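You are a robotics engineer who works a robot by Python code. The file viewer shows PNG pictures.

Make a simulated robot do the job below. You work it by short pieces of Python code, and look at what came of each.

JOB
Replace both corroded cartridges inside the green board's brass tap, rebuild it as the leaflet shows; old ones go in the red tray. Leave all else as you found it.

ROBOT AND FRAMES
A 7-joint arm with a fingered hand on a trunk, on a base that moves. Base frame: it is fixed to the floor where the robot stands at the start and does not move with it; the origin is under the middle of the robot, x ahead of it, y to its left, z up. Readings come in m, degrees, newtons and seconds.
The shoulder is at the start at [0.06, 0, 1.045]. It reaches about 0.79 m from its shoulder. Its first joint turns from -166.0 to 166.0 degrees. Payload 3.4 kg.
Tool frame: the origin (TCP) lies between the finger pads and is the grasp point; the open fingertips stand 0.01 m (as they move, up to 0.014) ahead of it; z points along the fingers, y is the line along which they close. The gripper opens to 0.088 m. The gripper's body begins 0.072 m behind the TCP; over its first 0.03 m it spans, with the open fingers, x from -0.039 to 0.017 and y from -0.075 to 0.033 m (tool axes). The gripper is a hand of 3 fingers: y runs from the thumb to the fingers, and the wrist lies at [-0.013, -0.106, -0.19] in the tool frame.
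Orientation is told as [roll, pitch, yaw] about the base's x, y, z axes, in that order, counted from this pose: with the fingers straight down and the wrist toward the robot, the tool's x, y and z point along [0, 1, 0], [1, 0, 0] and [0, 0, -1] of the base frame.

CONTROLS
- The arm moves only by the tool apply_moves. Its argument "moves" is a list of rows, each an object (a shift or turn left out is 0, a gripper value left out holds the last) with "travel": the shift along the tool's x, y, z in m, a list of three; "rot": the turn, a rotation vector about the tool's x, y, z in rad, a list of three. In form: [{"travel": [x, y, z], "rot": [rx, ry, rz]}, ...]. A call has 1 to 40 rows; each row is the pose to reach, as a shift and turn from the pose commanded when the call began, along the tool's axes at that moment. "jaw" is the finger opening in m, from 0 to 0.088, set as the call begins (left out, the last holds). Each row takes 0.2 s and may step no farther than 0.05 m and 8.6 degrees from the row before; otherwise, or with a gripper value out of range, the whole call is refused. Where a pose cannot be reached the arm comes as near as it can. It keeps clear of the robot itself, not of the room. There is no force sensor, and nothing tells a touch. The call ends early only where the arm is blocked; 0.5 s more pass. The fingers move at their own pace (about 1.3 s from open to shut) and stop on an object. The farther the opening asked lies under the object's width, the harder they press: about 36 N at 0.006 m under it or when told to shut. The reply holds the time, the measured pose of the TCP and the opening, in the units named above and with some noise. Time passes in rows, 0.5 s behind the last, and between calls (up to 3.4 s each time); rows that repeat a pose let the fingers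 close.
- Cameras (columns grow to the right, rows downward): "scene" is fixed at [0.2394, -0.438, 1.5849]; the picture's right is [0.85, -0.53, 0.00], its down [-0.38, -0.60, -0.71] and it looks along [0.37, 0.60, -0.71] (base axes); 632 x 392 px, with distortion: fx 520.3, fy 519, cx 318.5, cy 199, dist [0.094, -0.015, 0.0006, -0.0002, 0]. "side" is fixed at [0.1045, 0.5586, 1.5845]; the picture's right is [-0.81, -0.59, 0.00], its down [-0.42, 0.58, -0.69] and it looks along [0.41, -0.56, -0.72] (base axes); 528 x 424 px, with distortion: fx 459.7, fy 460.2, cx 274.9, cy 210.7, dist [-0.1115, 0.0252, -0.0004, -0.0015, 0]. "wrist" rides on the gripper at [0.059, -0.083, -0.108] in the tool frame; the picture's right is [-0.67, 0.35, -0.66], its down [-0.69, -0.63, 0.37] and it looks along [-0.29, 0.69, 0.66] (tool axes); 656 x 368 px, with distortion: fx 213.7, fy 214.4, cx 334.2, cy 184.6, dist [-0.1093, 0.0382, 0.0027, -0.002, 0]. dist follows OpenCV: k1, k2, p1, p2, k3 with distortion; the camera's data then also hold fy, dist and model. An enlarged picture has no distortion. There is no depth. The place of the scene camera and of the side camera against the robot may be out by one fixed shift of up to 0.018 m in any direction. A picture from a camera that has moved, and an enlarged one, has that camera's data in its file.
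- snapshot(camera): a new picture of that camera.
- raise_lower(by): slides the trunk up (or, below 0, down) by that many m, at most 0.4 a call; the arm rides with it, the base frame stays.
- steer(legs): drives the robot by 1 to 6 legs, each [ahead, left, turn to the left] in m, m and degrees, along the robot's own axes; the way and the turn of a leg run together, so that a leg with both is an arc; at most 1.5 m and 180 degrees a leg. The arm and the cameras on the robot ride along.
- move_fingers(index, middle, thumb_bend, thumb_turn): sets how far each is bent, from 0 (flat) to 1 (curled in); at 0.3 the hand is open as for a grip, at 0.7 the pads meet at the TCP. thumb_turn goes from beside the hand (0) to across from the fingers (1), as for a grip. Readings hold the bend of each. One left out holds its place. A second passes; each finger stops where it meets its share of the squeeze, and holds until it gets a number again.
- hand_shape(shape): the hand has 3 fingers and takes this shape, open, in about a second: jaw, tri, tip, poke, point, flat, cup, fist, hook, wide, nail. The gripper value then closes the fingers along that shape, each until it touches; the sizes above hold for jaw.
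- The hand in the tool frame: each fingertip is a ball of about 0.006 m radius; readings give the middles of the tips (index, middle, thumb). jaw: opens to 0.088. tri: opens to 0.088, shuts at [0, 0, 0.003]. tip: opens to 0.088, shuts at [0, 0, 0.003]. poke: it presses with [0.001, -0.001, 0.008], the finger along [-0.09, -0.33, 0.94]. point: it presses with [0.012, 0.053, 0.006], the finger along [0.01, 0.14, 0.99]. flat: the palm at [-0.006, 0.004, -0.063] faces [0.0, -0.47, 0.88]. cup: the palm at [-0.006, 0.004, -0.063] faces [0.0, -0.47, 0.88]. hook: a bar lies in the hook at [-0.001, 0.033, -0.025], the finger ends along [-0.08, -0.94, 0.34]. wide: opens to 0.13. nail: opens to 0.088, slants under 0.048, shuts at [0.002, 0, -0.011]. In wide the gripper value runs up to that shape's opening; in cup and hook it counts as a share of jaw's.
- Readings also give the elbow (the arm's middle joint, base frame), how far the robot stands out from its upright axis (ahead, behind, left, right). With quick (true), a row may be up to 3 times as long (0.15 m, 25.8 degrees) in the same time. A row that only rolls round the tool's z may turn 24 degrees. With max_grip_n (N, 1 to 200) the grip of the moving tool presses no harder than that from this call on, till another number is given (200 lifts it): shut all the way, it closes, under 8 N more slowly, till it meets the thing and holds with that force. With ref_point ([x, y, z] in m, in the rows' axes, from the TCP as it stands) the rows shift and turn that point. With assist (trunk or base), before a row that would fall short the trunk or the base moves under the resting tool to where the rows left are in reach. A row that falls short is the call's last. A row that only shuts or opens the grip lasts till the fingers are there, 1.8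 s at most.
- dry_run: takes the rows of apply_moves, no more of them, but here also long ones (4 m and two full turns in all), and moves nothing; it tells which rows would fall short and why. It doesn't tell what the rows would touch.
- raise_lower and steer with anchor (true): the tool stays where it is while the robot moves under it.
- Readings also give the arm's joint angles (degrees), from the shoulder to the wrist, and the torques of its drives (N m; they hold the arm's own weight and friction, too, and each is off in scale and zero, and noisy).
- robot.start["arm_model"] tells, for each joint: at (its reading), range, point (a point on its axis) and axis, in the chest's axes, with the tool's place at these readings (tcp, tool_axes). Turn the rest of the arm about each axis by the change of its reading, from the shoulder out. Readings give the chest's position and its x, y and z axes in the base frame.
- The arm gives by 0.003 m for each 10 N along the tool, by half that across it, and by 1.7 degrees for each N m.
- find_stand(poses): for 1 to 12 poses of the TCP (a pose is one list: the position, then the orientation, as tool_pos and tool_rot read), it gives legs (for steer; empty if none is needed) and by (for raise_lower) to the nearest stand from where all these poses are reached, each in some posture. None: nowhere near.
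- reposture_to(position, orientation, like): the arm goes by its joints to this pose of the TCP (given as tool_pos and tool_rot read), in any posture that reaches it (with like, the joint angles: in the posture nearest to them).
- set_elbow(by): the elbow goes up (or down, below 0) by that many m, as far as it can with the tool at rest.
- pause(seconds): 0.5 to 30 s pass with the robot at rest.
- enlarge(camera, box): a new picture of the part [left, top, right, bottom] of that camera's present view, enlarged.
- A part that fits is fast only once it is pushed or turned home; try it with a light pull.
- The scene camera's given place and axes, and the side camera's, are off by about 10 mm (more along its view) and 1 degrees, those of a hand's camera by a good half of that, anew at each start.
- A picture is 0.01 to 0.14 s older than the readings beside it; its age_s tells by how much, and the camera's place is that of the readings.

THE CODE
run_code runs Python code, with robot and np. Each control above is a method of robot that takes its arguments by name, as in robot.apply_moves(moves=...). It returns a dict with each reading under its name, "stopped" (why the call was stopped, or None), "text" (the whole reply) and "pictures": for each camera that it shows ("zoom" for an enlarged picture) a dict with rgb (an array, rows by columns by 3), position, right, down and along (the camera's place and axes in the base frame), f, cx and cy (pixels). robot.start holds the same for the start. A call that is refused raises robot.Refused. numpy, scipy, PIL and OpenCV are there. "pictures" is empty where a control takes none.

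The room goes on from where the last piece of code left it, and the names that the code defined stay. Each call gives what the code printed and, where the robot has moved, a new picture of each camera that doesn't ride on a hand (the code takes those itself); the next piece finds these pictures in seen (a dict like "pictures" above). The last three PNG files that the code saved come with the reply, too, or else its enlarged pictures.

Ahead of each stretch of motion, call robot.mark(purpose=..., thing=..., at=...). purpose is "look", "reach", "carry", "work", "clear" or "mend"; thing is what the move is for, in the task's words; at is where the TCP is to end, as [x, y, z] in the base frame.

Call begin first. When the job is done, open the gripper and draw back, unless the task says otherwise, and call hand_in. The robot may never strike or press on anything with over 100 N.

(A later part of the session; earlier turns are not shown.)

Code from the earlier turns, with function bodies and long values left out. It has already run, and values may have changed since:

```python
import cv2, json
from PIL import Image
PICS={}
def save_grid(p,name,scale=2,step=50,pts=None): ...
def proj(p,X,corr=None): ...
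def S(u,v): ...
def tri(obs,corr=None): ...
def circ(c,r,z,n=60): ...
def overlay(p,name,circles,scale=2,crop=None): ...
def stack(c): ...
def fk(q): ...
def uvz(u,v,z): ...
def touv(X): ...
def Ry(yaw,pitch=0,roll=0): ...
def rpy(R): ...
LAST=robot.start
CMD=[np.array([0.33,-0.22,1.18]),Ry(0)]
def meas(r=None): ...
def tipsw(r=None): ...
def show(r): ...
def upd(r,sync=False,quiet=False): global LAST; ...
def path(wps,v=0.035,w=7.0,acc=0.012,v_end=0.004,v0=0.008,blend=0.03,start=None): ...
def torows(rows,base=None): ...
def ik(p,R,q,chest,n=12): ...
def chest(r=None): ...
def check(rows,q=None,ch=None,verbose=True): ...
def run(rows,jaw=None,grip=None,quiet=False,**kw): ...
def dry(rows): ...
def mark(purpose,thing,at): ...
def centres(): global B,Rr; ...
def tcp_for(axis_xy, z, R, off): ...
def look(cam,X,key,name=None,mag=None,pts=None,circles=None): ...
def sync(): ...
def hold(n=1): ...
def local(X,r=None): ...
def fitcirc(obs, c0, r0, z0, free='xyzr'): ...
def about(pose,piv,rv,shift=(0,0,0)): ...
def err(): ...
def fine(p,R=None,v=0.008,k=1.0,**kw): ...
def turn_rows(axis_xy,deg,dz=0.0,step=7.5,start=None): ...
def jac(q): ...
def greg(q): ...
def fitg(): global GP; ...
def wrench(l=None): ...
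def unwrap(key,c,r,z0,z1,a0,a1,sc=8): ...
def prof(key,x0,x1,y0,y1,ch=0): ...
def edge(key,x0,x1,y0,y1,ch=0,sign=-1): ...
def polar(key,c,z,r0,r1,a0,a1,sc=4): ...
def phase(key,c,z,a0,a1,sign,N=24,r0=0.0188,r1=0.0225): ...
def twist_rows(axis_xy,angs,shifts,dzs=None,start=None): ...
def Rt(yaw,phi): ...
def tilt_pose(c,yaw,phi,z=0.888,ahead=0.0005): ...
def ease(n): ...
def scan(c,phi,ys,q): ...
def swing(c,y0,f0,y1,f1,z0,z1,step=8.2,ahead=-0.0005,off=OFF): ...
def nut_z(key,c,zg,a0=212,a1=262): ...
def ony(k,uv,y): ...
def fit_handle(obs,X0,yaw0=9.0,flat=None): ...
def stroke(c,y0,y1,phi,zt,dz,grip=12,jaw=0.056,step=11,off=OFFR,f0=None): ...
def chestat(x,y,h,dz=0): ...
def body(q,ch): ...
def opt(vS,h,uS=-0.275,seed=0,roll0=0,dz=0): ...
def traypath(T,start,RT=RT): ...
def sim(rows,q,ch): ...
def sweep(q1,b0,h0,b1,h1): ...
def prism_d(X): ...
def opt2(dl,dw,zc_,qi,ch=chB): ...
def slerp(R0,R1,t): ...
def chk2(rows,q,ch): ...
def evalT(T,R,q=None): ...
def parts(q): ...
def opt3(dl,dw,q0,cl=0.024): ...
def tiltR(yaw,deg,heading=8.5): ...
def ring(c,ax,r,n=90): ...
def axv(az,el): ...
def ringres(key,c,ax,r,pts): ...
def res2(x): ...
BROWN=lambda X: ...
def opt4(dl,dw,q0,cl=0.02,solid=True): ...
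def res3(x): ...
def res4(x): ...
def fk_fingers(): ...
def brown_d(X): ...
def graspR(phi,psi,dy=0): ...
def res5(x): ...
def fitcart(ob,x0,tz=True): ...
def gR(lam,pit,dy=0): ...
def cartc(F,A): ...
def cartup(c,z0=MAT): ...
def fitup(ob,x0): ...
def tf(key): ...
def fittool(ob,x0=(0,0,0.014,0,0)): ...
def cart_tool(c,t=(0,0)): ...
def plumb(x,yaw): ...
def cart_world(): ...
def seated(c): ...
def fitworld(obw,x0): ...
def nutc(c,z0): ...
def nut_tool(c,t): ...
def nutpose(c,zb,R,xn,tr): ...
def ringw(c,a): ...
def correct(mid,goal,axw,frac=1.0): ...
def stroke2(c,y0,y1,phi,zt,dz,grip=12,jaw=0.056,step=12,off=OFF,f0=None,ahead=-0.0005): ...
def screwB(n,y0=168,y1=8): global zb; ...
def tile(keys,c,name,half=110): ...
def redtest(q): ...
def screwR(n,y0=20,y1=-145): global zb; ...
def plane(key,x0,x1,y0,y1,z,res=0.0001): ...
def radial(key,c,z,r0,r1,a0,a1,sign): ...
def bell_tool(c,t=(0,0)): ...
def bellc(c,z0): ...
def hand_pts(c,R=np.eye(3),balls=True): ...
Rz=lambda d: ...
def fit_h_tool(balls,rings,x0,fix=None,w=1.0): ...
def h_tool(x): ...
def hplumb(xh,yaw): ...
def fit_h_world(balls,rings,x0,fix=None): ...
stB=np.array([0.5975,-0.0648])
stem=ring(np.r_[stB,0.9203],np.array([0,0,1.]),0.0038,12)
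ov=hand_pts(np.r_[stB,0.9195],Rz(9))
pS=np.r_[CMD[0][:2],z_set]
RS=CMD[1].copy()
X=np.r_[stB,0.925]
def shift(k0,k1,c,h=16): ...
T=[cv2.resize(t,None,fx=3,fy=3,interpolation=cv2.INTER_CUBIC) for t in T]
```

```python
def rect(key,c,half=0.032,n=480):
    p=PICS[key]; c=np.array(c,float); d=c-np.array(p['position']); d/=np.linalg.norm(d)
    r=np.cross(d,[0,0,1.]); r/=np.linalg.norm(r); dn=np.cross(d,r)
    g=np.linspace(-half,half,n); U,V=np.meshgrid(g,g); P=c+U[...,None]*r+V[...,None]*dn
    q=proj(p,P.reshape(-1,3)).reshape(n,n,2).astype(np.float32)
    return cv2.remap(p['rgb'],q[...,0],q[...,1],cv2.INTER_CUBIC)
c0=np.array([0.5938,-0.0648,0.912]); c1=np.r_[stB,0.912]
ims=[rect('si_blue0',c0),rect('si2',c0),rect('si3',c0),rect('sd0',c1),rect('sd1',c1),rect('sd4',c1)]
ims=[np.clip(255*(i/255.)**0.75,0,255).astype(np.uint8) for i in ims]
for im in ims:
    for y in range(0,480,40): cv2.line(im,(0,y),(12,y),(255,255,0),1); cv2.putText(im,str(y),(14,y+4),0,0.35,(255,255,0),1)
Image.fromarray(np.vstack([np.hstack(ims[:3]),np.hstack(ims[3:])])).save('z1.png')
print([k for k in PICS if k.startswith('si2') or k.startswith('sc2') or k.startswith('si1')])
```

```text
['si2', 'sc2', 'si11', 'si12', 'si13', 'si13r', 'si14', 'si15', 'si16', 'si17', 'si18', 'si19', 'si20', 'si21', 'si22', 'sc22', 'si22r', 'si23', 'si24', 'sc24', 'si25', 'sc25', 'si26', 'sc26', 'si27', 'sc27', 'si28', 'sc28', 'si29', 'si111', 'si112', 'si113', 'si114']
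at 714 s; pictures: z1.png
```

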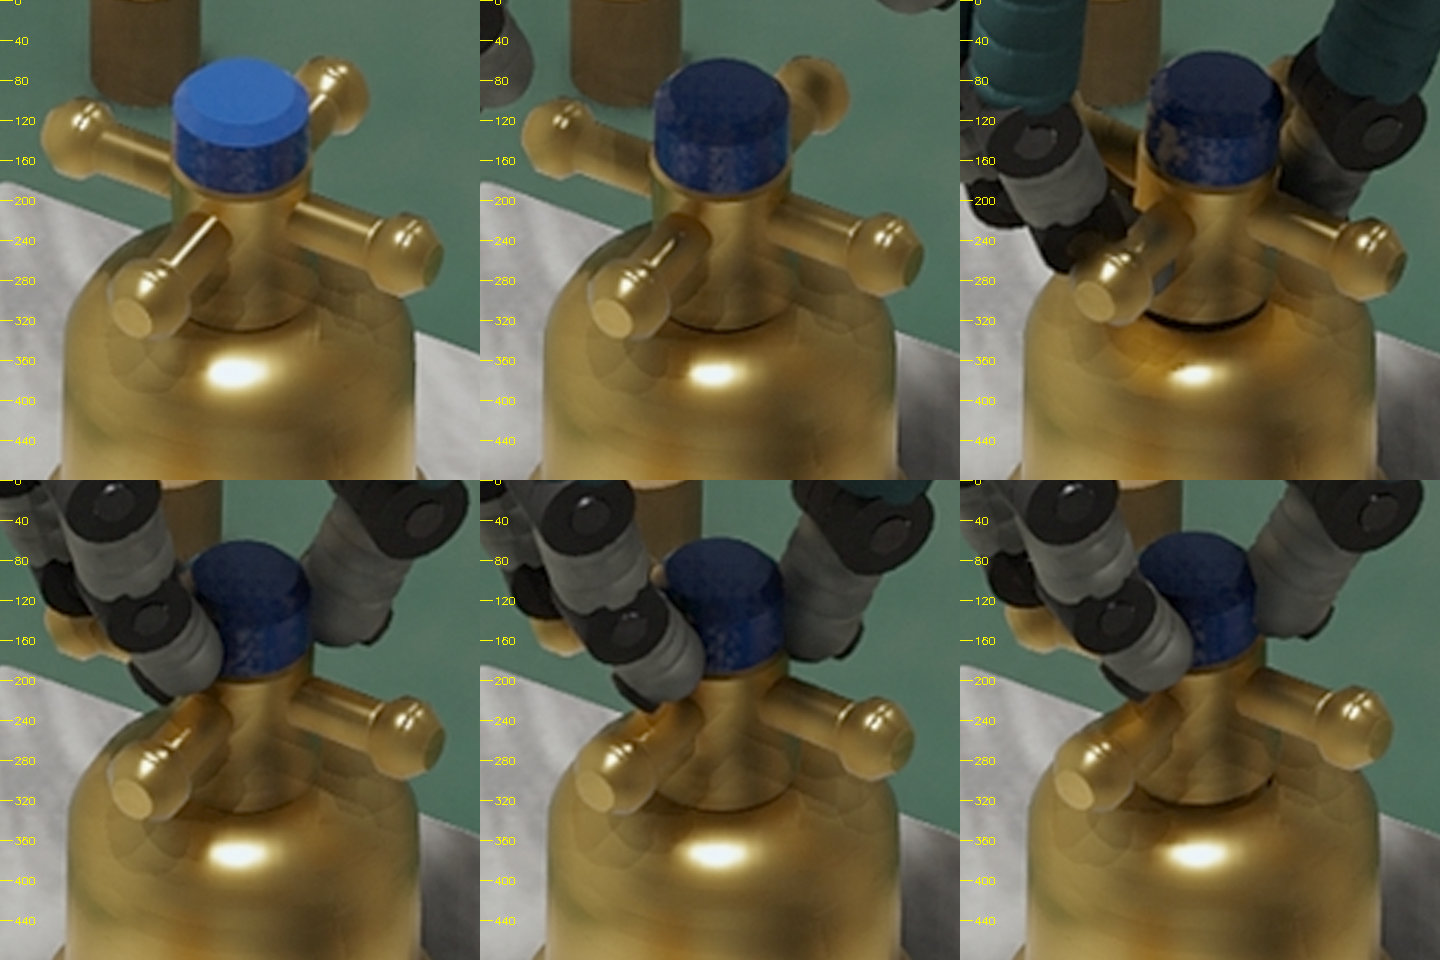

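```python
ks=['sd_pre','sd0','sd1','sd2','sd3','sd4']; zc_=[0.9348,0.9335,0.9250,0.9328,0.9341,0.9352]
T=[np.clip(255*(PICS[k]['rgb'][0:130,170:400]/255.)**0.6,0,255).astype(np.uint8) for k in ks]
T=[cv2.resize(t,None,fx=3,fy=3,interpolation=cv2.INTER_CUBIC) for t in T]
for t in T:
    for y in range(0,390,30): cv2.line(t,(0,y),(690,y),(0,255,255),1) if y in(240,) else None
Image.fromarray(np.vstack([np.hstack(T[:2]),np.hstack(T[2:4]),np.hstack(T[4:])])).save('z1.png')
def shiftbox(k0,k1,box,m=8,s=6):
    a=cv2.cvtColor(PICS[k0]['rgb'],cv2.COLOR_RGB2GRAY).astype(np.float32); b=cv2.cvtColor(PICS[k1]['rgb'],cv2.COLOR_RGB2GRAY).astype(np.float32)
    l,t,r,bo=[int(v/2) for v in box]
    A=cv2.resize(a[t:bo,l:r],None,fx=s,fy=s,interpolation=cv2.INTER_CUBIC); B=cv2.resize(b[t-m:bo+m,l-m:r+m],None,fx=s,fy=s,interpolation=cv2.INTER_CUBIC)
    mm=cv2.matchTemplate(B,A,cv2.TM_CCOEFF_NORMED); j=np.unravel_index(mm.argmax(),mm.shape)
    return np.round((np.array(j[::-1])/s-m)*2,1),round(float(mm.max()),2)
for k,z in zip(ks,zc_): print(k,z,shiftbox('sd_pre',k,(385,146,475,185)),shiftbox('sd_pre',k,(680,18,750,50)),shiftbox('sd_pre',k,(500,345,560,400)))
print(proj(PICS['sd0'],np.array([[0.6,-0.05,0.98],[0.6,-0.05,0.981]]))*2)
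```

```text
sd_pre 0.9348 (array([0., 0.]), 1.0) (array([0., 0.]), 1.0) (array([0., 0.]), 1.0)
sd0 0.9335 (array([0.7, 9.7]), 0.9) (array([-2.3,  8.7]), 0.99) (array([3. , 5.3]), 0.98)
sd1 0.925 (array([ 0.7, 16. ]), 0.96) (array([-3.7, 16. ]), 0.86) (array([0. , 3.7]), 0.99)
sd2 0.9328 (array([ 1. , 10.3]), 0.93) (array([-2. , 10.3]), 0.97) (array([3., 3.]), 0.98)
sd3 0.9341 (array([1.7, 8.3]), 0.94) (array([0. , 8.7]), 0.99) (array([-1.7,  2.7]), 0.96)
sd4 0.9352 (array([1.3, 4.7]), 0.95) (array([0. , 4.7]), 0.99) (array([-1.3, -0.7]), 0.96)
[[462.0643 225.0403]
 [461.9143 220.5304]]
at 714 s; pictures: z1.png
```

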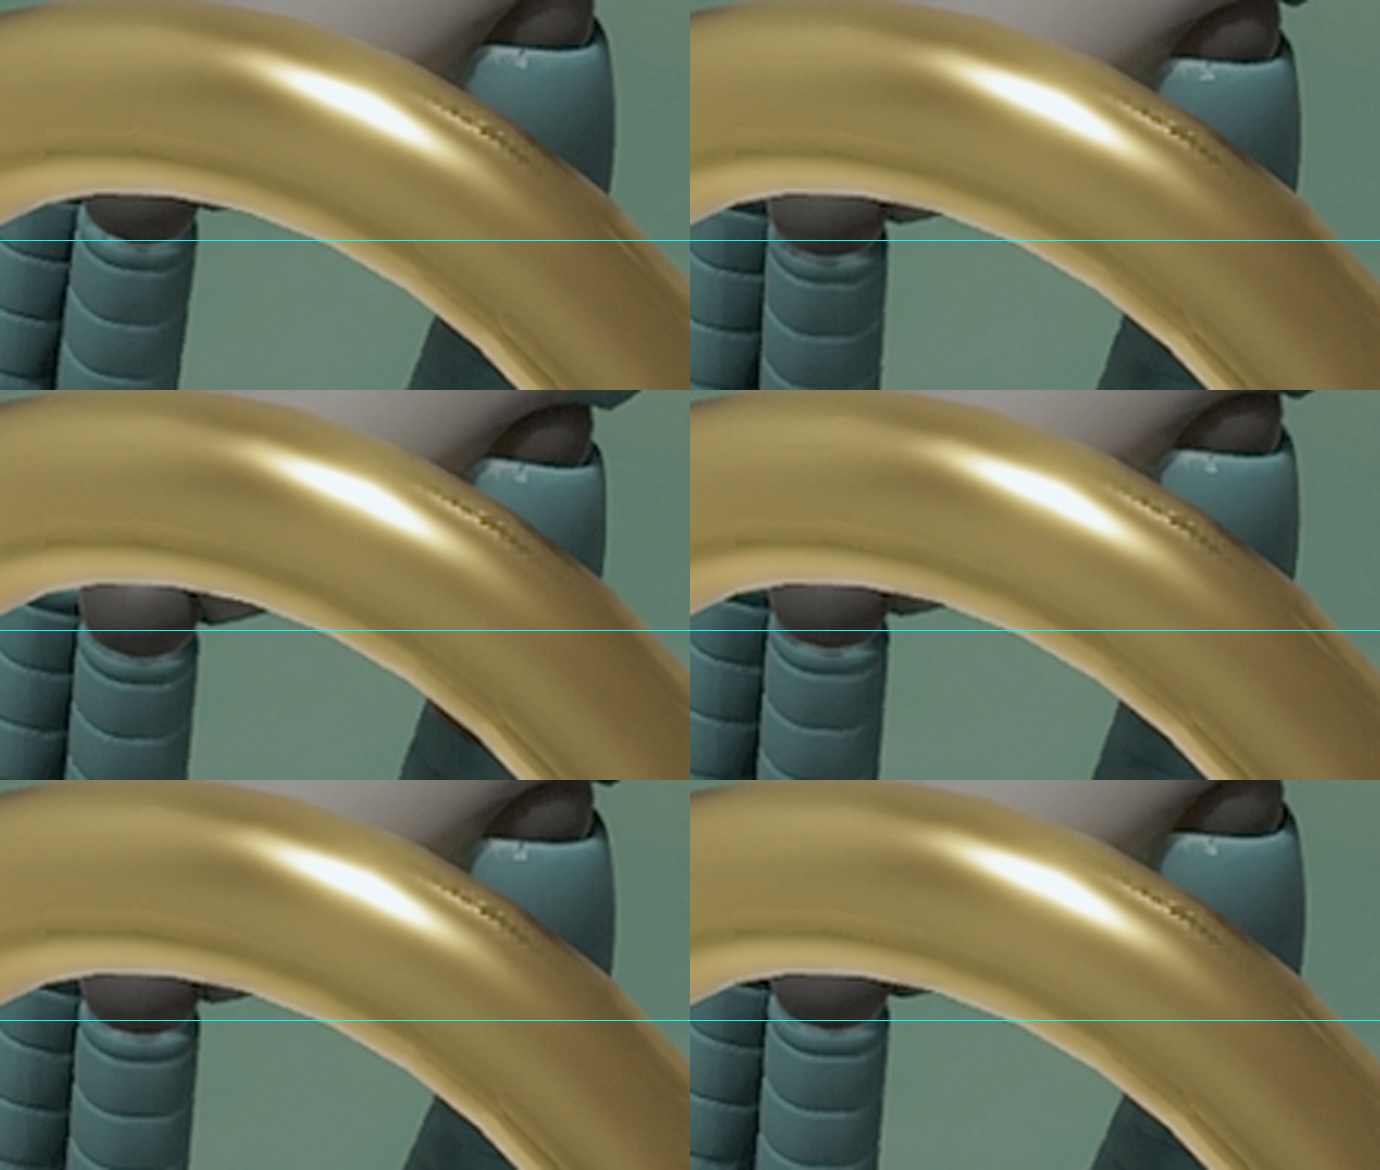

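```python
print(LAST['bend'])
mark('mend','blue cross handle',np.r_[pS[:2],0.975])
run([(np.r_[pS[:2],0.9338],RS)],grip=7,quiet=True)
r=robot.move_fingers(index=0.652,middle=0.668,thumb_bend=0.650); upd(r); print(LAST['bend'],wrench())
look('side',X,'sd','z1.png',pts=ov)
look('wrist',meas()[0]+meas()[1]@np.array([0,0,0.02]),'w_seat','z2.png')
```

```text
[0.66, 0.64, 0.65, 1.0]
t 716.5 stop None pos [ 0.5954 -0.0639  0.9339] rot [3.2, -3.7, 56.6] err mm [-0.7  0.6  0.1] w 0.0142
  tips [[0.0071, 0.0127, 0.0022], [-0.0106, 0.0103, 0.0042], [-0.0012, -0.0157, 0.0038]] q [78.2, 37.6, 63.9, 106.5, 9.4, 48.8, -83.1] tq [0.57, -7.45, 2.93, -3.82, 0.12, 0.07, 0.05] elbow [0.2662, -0.1582, 1.2394]
[0.65, 0.66, 0.65, 1.0] [ 0.09 -1.22 -0.07 -0.03  0.29  0.12]
at 717 s; pictures: scene, side, z1.png, z2.png
```

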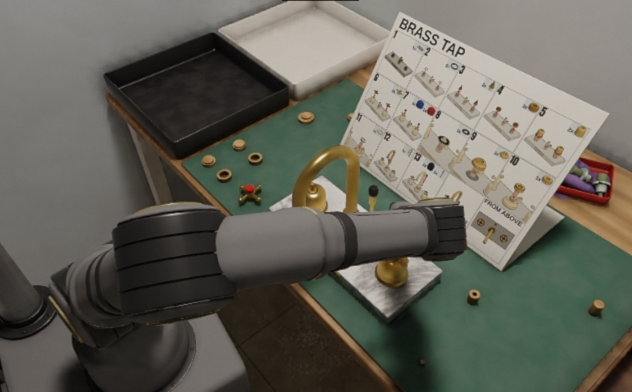

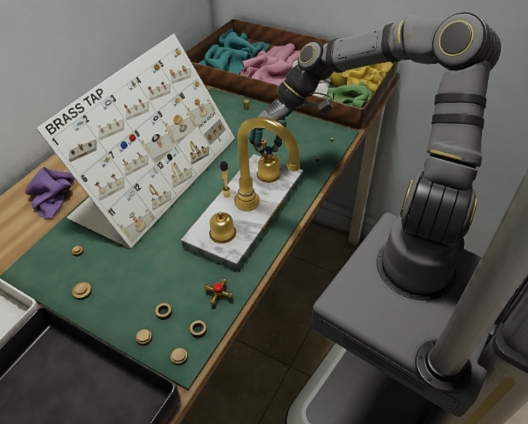

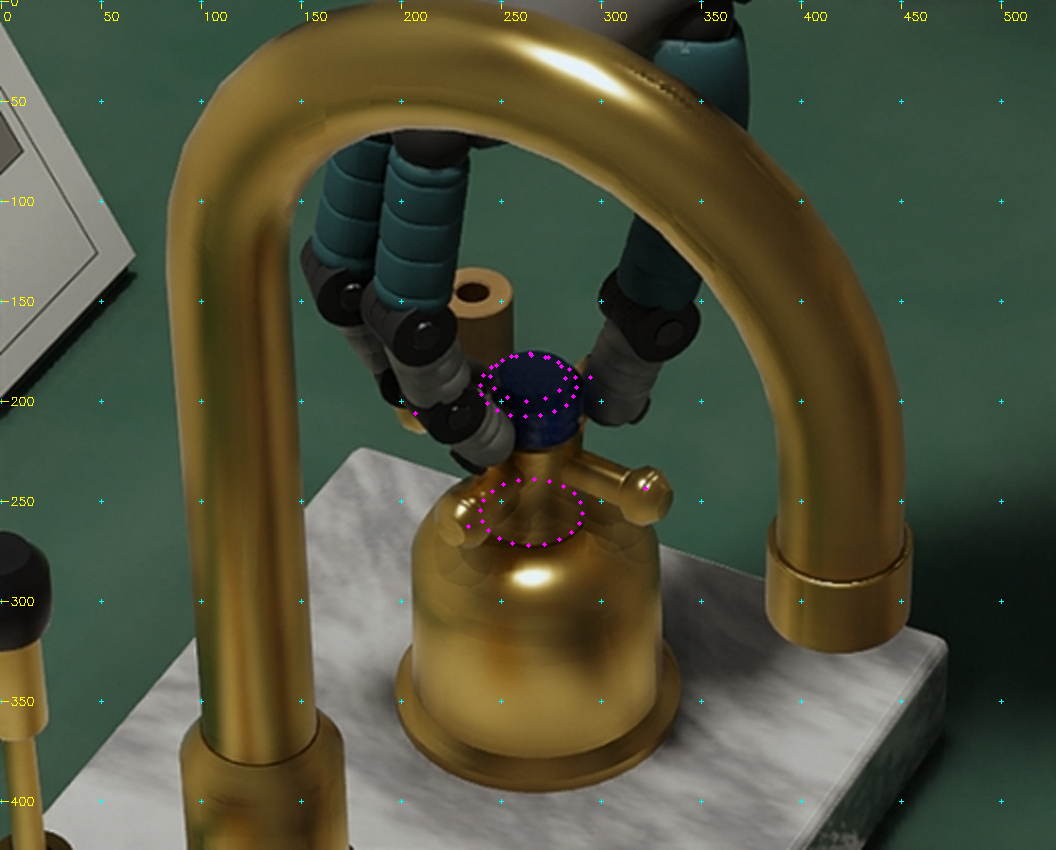

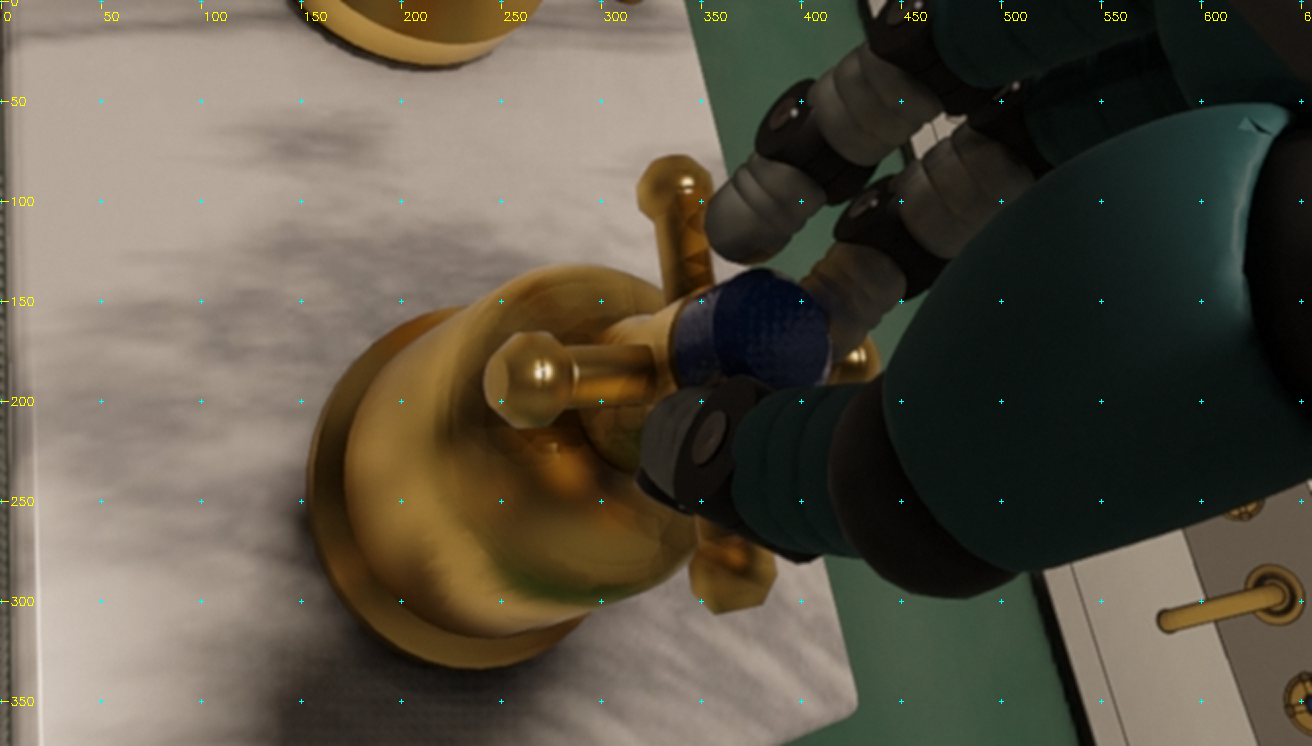

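```python
r=robot.move_fingers(index=0.668,middle=0.670,thumb_bend=0.662); upd(r); print(LAST['bend'],wrench())
look('wrist',meas()[0]+meas()[1]@np.array([0,0,0.02]),'w_seat','z2.png')
look('side',X,'sd','z1.png',pts=ov)
```

```text
t 717.5 stop None pos [ 0.5953 -0.0644  0.934 ] rot [3.2, -3.7, 56.6] err mm [-0.8  0.1  0.2] w 0.01
  tips [[0.0053, 0.0123, 0.0042], [-0.0088, 0.011, 0.0042], [0.0001, -0.0118, 0.0035]] q [78.3, 37.6, 63.9, 106.4, 9.4, 48.8, -83.1] tq [0.23, -7.65, 3.3, -3.17, 0.27, 0.24, 0.07] elbow [0.2642, -0.1562, 1.2446]
[0.64, 0.65, 0.66, 1.0] [-1.67  0.44  0.1  -0.14  0.03 -0.04]
at 718 s; pictures: scene, side, z2.png, z1.png
```

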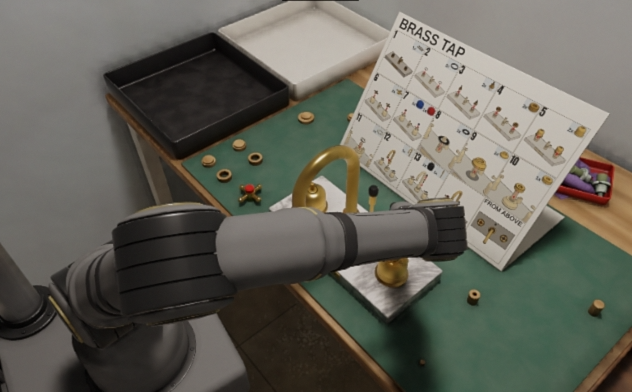

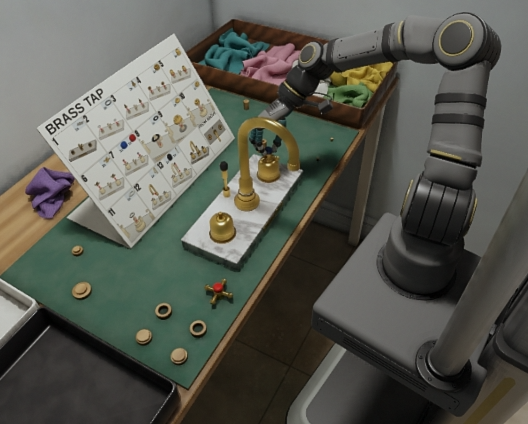

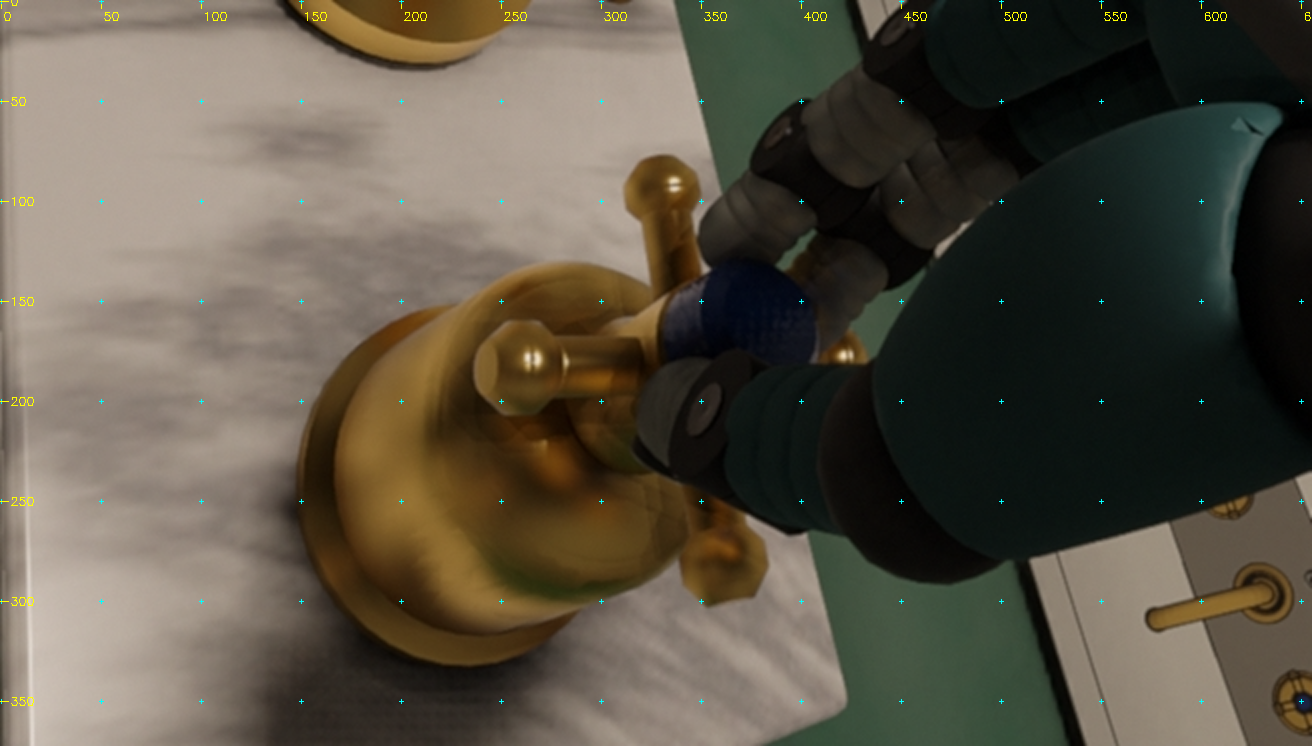

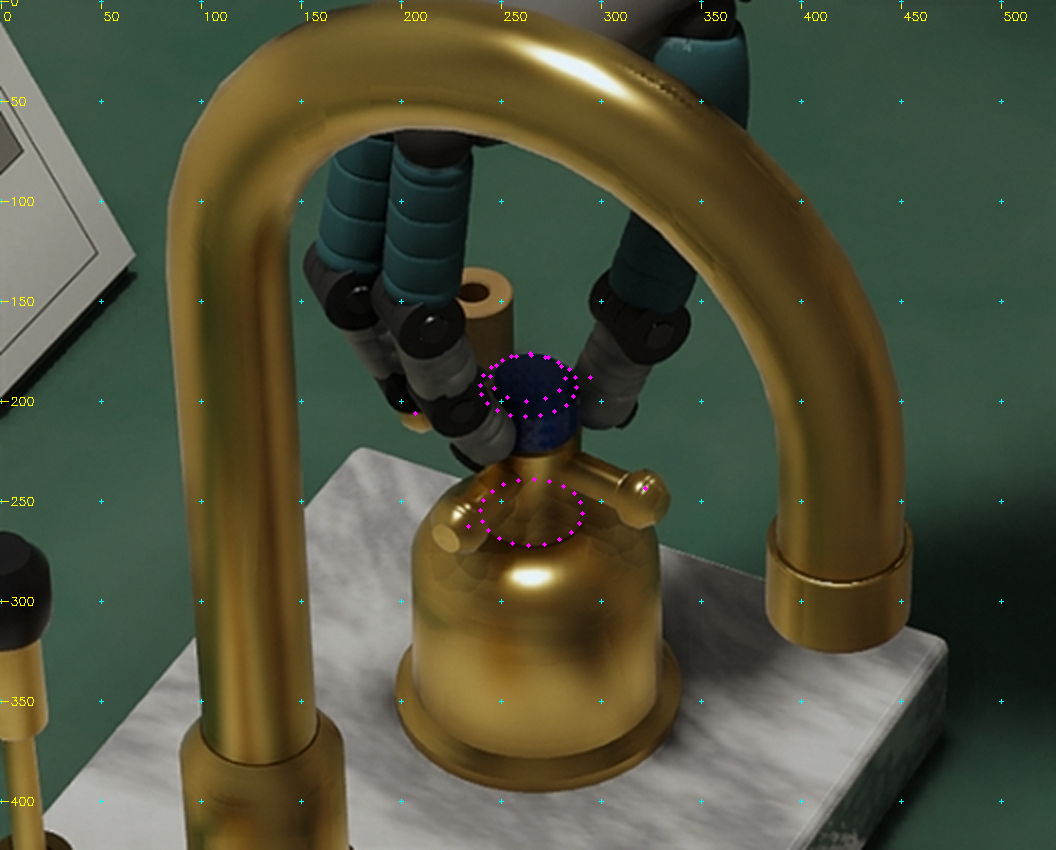

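```python
pA=CMD[0].copy(); RA=CMD[1].copy()
ctr=np.r_[stB,0]; 
def yawed(p,R,deg,c):
    Q=Rz(deg); c=np.r_[c[:2],p[2]]; return c+Q@(p-c),Q@R
pU,RU=yawed(pA+[0,0,0.038],RA,5,pA)
rows=path([(pA+[0,0,0.02],RA),(pU,RU)],v=0.012,w=3,acc=0.004,v_end=0.002,v0=0.002,blend=0.004)
check(rows); run(rows); print(wrench())
X2=np.r_[stB,0.945]
look('scene',X2,'sc','z1.png'); look('side',X2,'sd','z2.png'); look('wrist',meas()[0]+meas()[1]@np.array([0,0,0.02]),'w','z3.png')
```

```text
rows 7 clear {'spout': (0.043, 5, 1), 'leaf': (0.159, 0, 1), 'knob': (0.05, 0, 1)} ikerr 0.0002 q [ 78.  36.  66. 101.   9.  58. -83.] elbow [ 0.2636 -0.1537  1.248 ]
t 719.3 stop None pos [ 0.5949 -0.065   0.9722] rot [3.0, -3.6, 61.6] err mm [-1.2 -0.5  0.4] w 0.01
  tips [[0.0044, 0.0131, 0.0042], [-0.0088, 0.011, 0.0042], [0.0009, -0.0119, 0.003]] q [78.6, 35.7, 66.5, 101.4, 9.6, 57.7, -83.5] tq [0.68, -7.21, 3.89, -4.39, 0.44, 0.06, 0.02] elbow [0.2631, -0.1528, 1.2491]
[-1.12 -0.27  2.31 -0.12 -0.05 -0.03]
at 719 s; pictures: scene, side, z1.png, z2.png, z3.png
```

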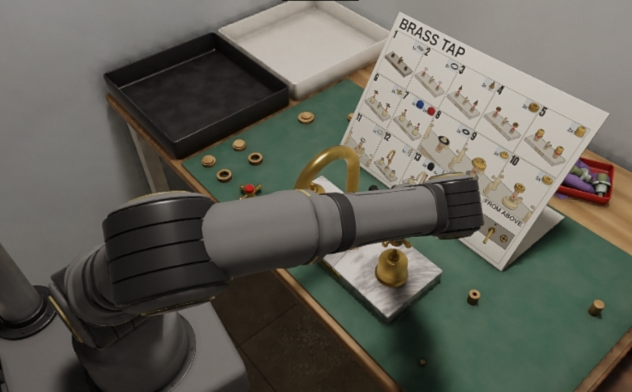

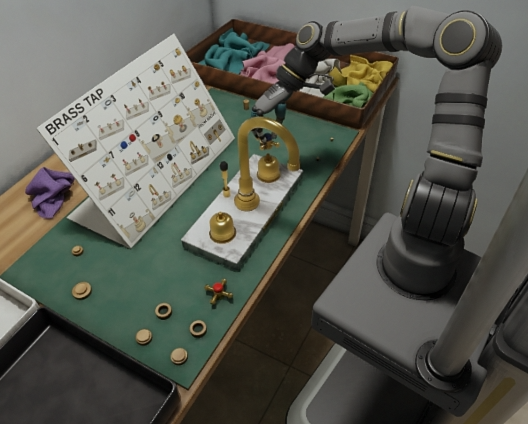

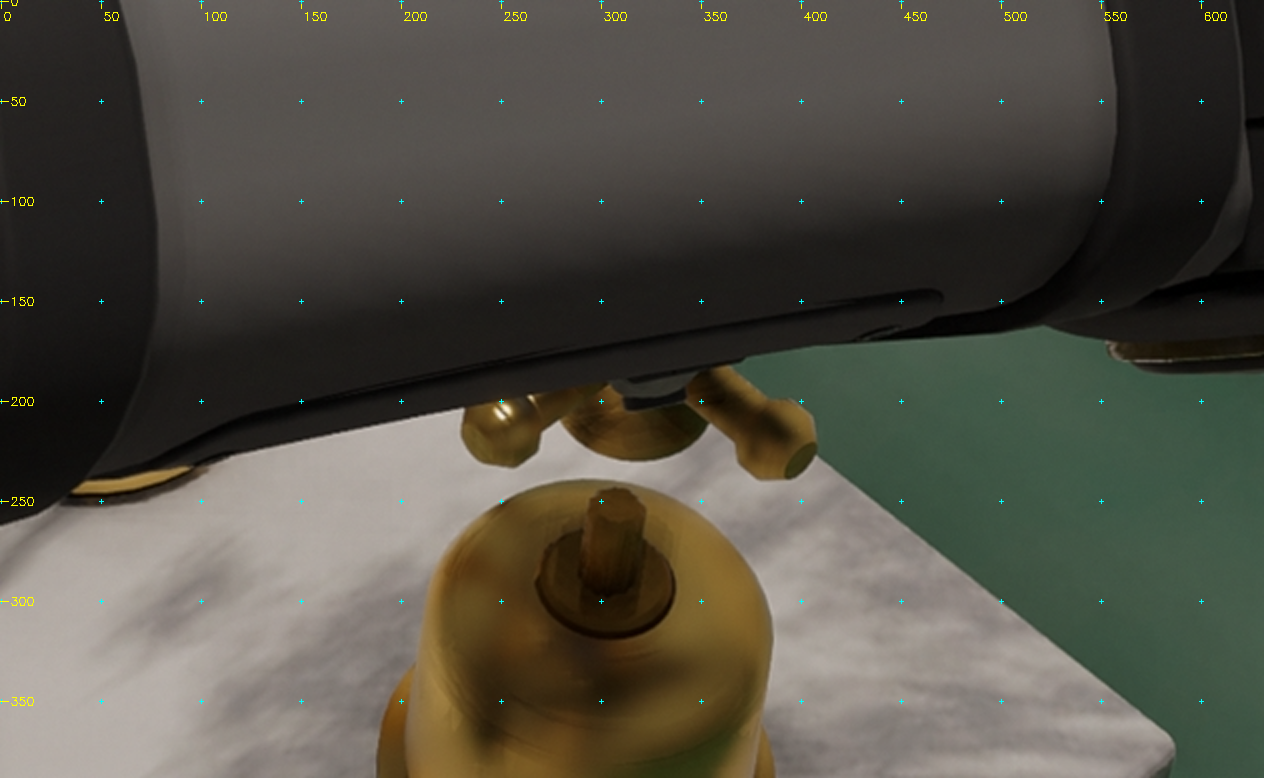

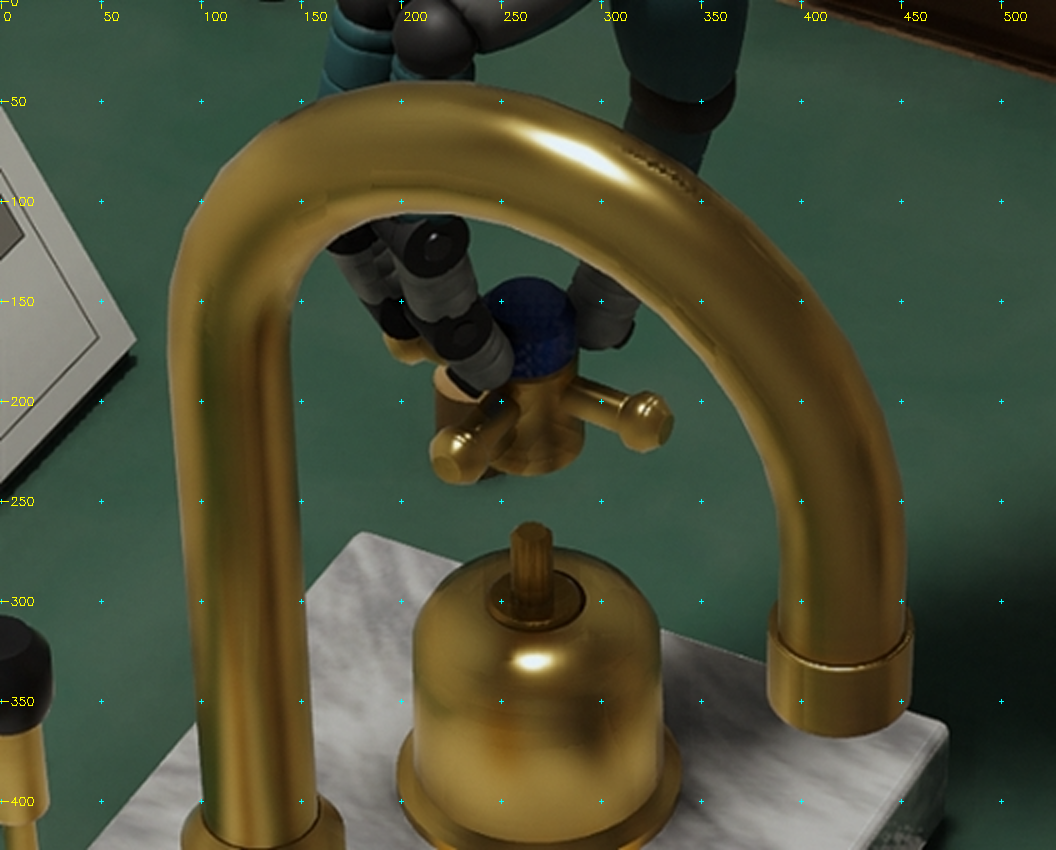

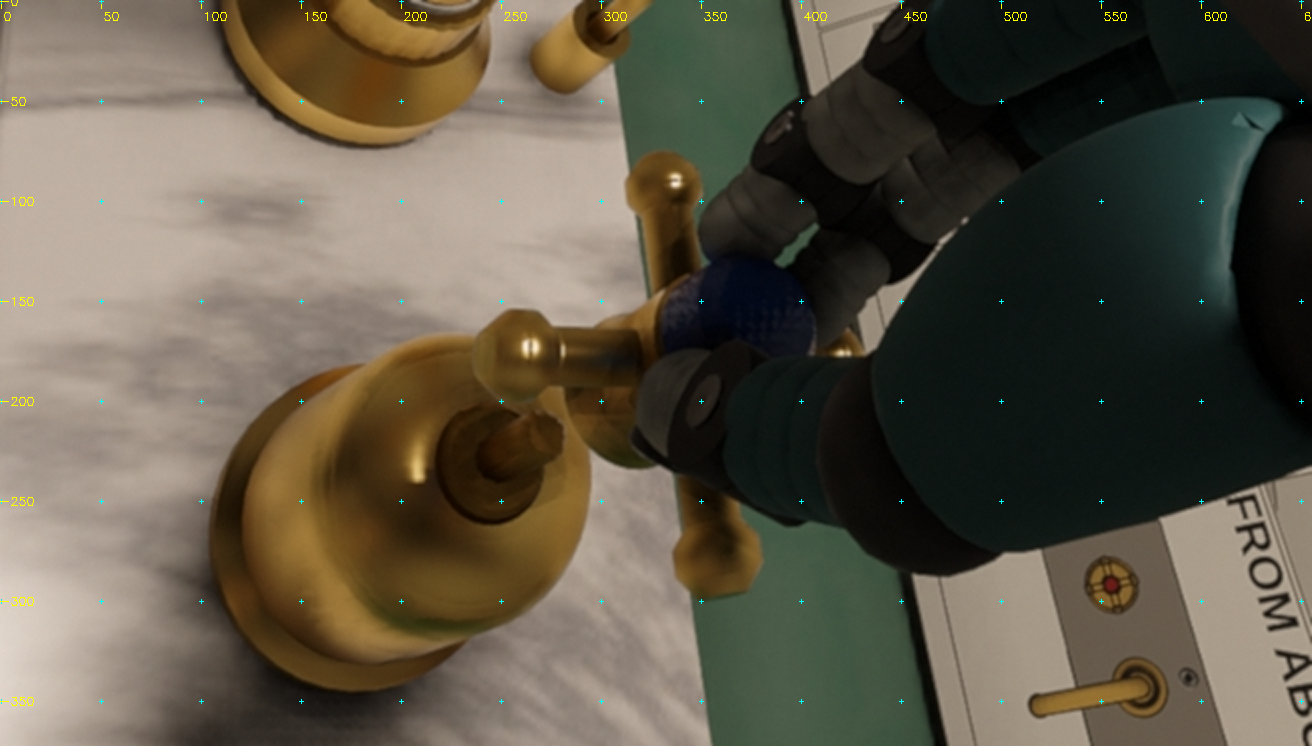

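```python
xw,aw,pts=fit_h_world([('sc',2,(502,427)),('sc',3,(776,439)),('sd',2,(645,421)),('sd',1,(459,455))],
  [('sc',0.015,0.0101,[(566,425),(600,451),(640,461),(680,451),(707,426)]),('sd',0.015,0.0101,[(500,470),(530,475),(565,465),(584,440)]),('sd',-0.0075,0.009,[(520,378),(545,377),(570,364)])],[0.5975,-0.0648,0.957,0,0,9])
print(tri([('sc',S(616,507)),('sd',S(531,534))]))
save_grid(PICS['sc'],'z1.png',pts=proj(PICS['sc'],np.vstack([pts,stem])))
save_grid(PICS['sd'],'z2.png',pts=proj(PICS['sd'],np.vstack([pts,stem])))
```

```text
world: middle [ 0.597  -0.0643  0.9576] down axis [ 2.9 -2.2] arms 6.8 rms 0.7 bottom [ 0.5978 -0.0648  0.9426]
(array([ 0.5975, -0.0648,  0.9198]), np.float64(4.1298923499727783e-05))
at 719 s; pictures: z1.png, z2.png
```

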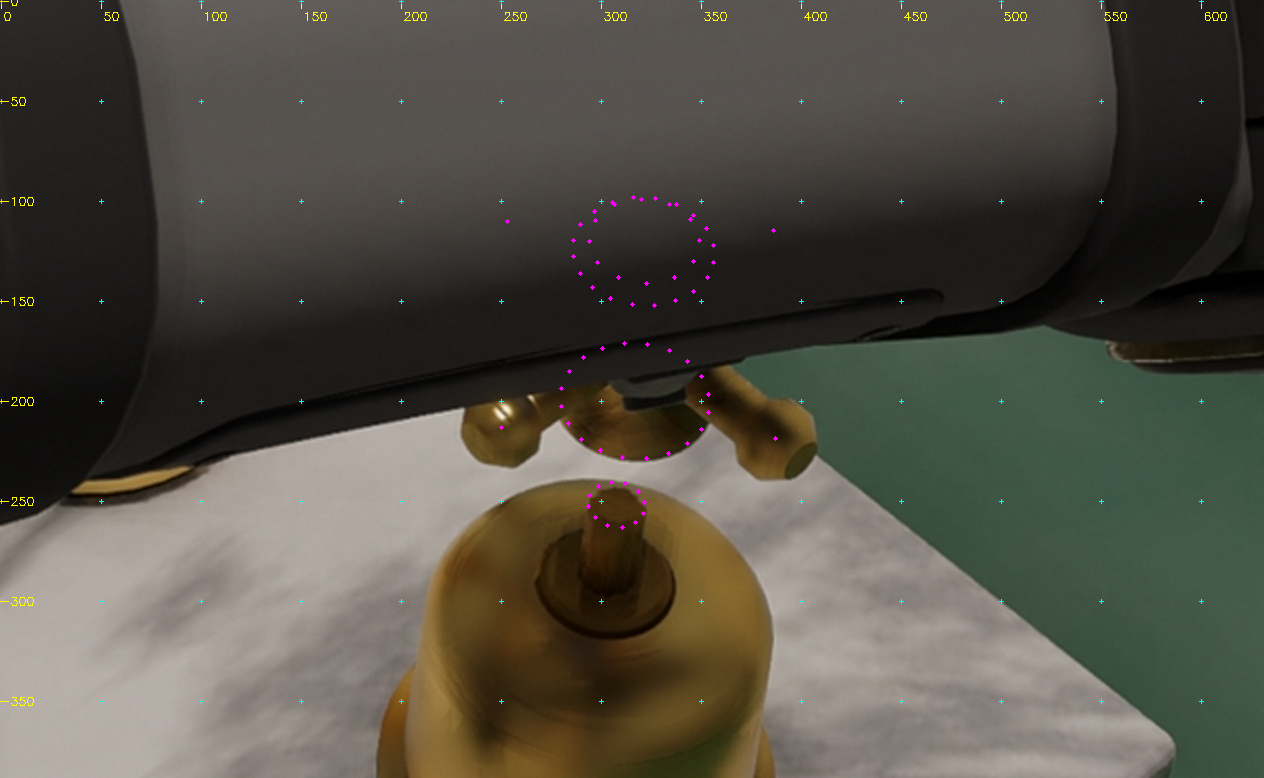

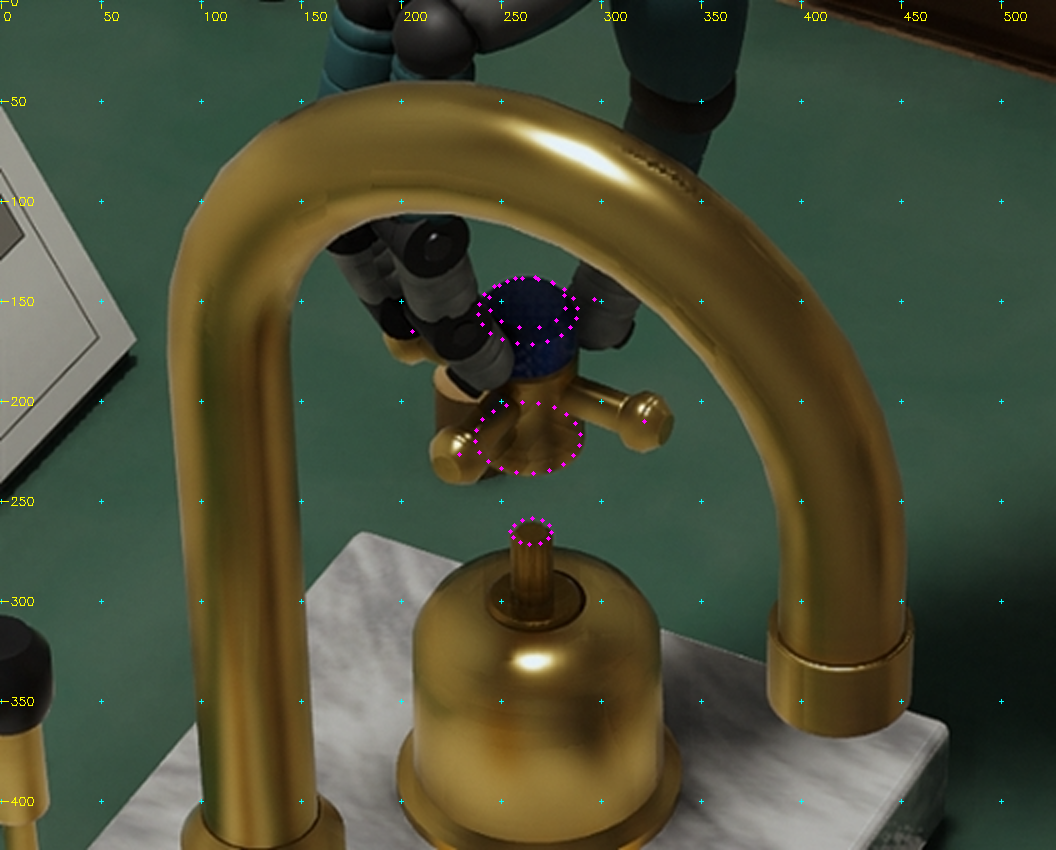

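```python
bot=xw[:3]+0.015*aw
p1,R1=correct(bot,np.r_[stB,0.9232],aw,0.9)
p1,R1=yawed(p1,R1,2,p1)
print(p1,rpy(R1))
mark('mend','blue cross handle',p1+[0,0,-0.018])
rows=path([(p1+[0,0,0.006],R1),(p1,R1)],v=0.008,w=2,acc=0.004,v_end=0.001,v0=0.002,blend=0.003)
check(rows); run(rows); print(wrench())
X2=np.r_[stB,0.935]
ov2=hand_pts(np.r_[stB,0.9382],Rz(9))
look('scene',X2,'sc','z1.png',pts=ov2); look('side',X2,'sd','z2.png',pts=ov2);
```

```text
[ 0.5972 -0.0655  0.9525] [ 6.3585 -4.0974 63.3652]
rows 5 clear {'spout': (0.043, 0, 1), 'leaf': (0.168, 4, 1), 'knob': (0.053, 4, 1)} ikerr 0.0002 q [ 74.  41.  63.  98.   7.  60. -83.] elbow [ 0.2789 -0.1657  1.2324]
t 720.6 stop None pos [ 0.5958 -0.0663  0.9527] rot [6.5, -3.8, 63.1] err mm [-1.4 -0.8  0.2] w 0.01
  tips [[0.0044, 0.0131, 0.0042], [-0.0088, 0.011, 0.0042], [0.0009, -0.0119, 0.003]] q [74.2, 40.3, 62.7, 98.1, 7.2, 60.2, -83.0] tq [-0.23, -7.92, 3.44, -4.29, 0.41, -0.03, 0.06] elbow [0.2791, -0.1637, 1.2355]
[ 3.57 -0.98 -0.2   0.15  0.69  0.42]
at 721 s; pictures: scene, side, z1.png, z2.png
```

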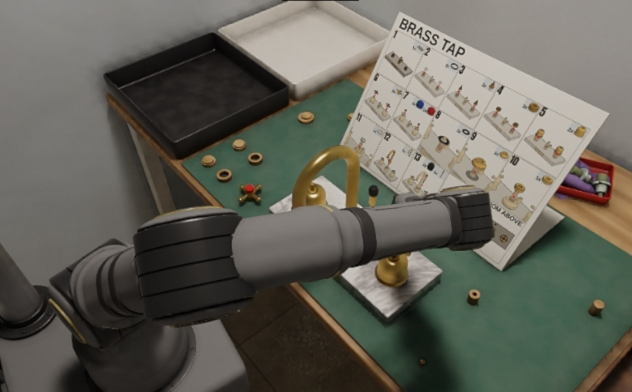

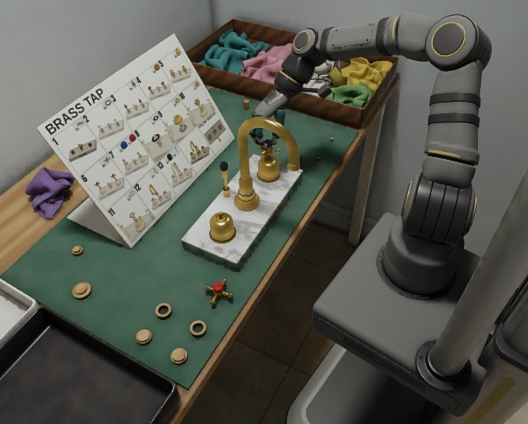

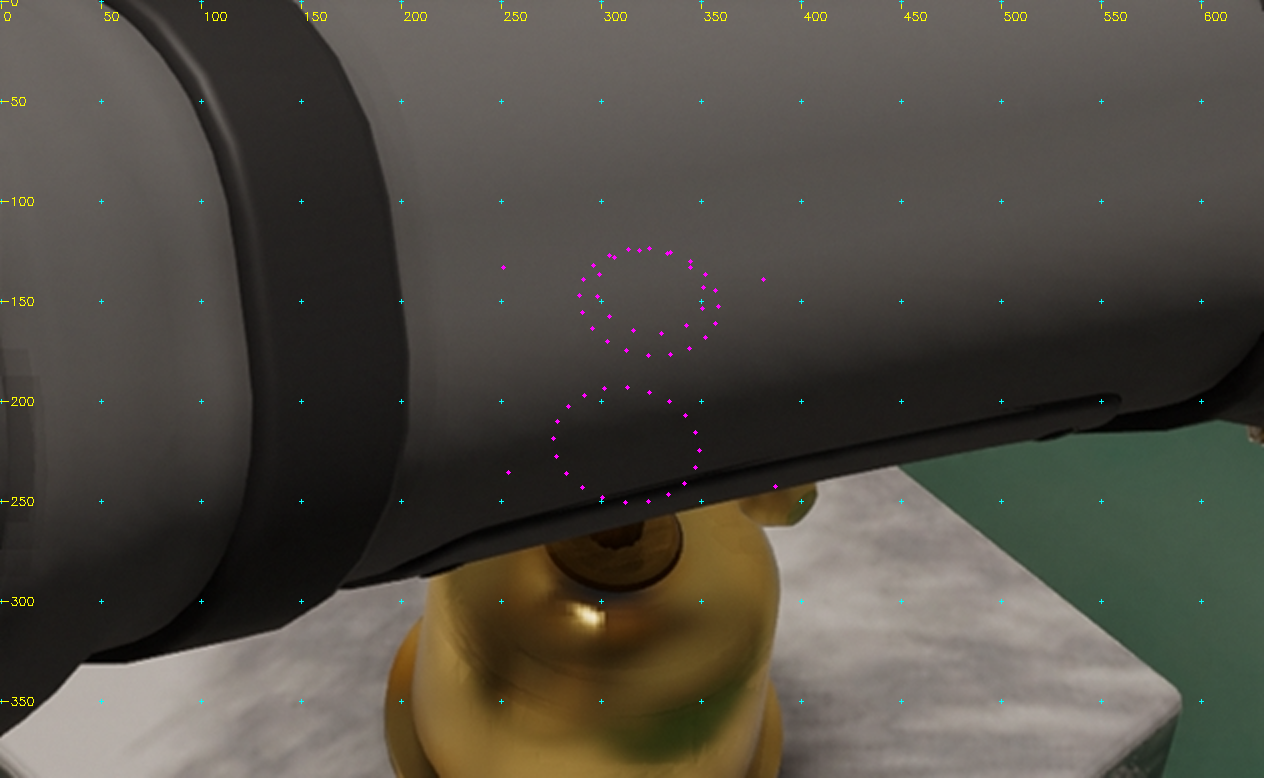

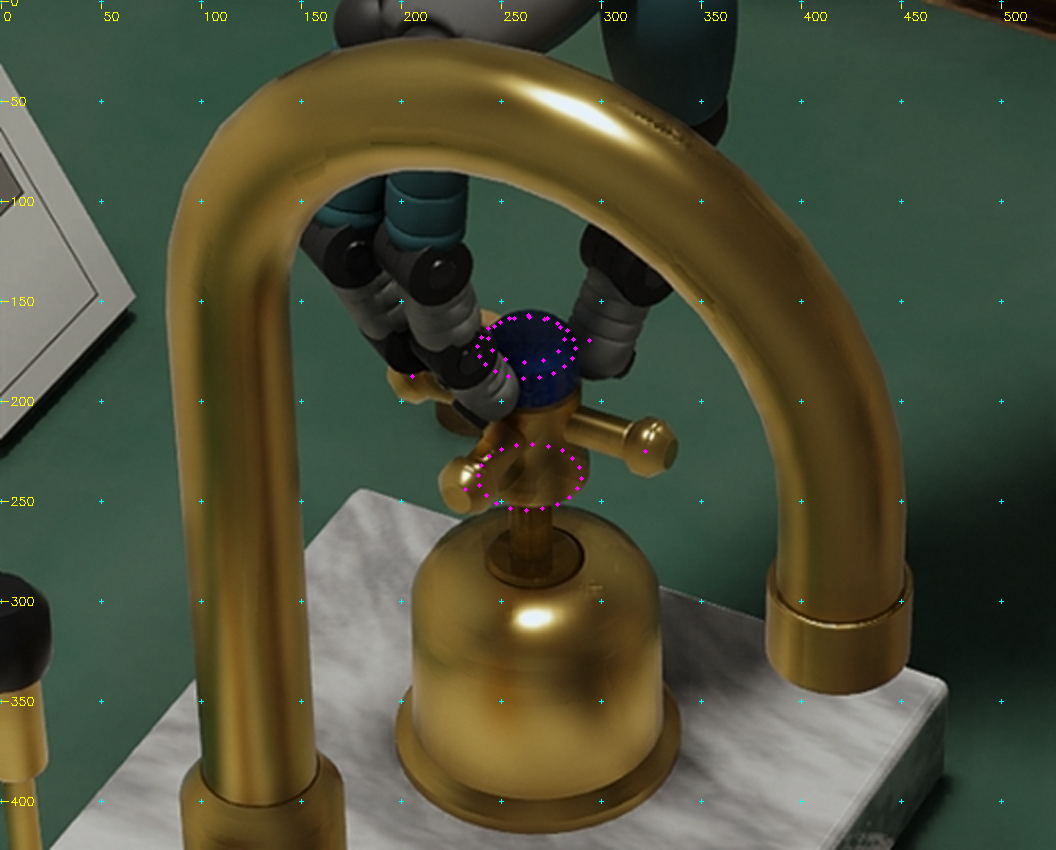

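```python
RS=CMD[1].copy(); pS=CMD[0]+np.array([0.0003,0.00045,-0.0192])
rows=path([(np.r_[pS[:2],CMD[0][2]-0.0015],RS),(pS,RS)],v=0.004,w=1.6,acc=0.004,v_end=0.001,v0=0.001,blend=0.001)
run(rows); print(err(),wrench())
look('side',X,'sd0','z2.png',pts=ov);
```

```text
t 722.7 stop None pos [ 0.5968 -0.0657  0.9331] rot [6.5, -3.8, 63.1] err mm [-0.7 -0.6 -0.2] w 0.0099
  tips [[0.0044, 0.0131, 0.0042], [-0.0088, 0.011, 0.0042], [0.0009, -0.0119, 0.003]] q [72.9, 42.5, 61.0, 98.9, 6.1, 57.7, -84.0] tq [-0.14, -7.93, 3.16, -3.89, 0.09, -0.15, -0.02] elbow [0.2849, -0.1732, 1.2279]
[-0.0007 -0.0006 -0.0002] [ 3.68 -1.08 -2.07  0.05  0.65  0.43]
at 723 s; pictures: scene, side, z2.png
```

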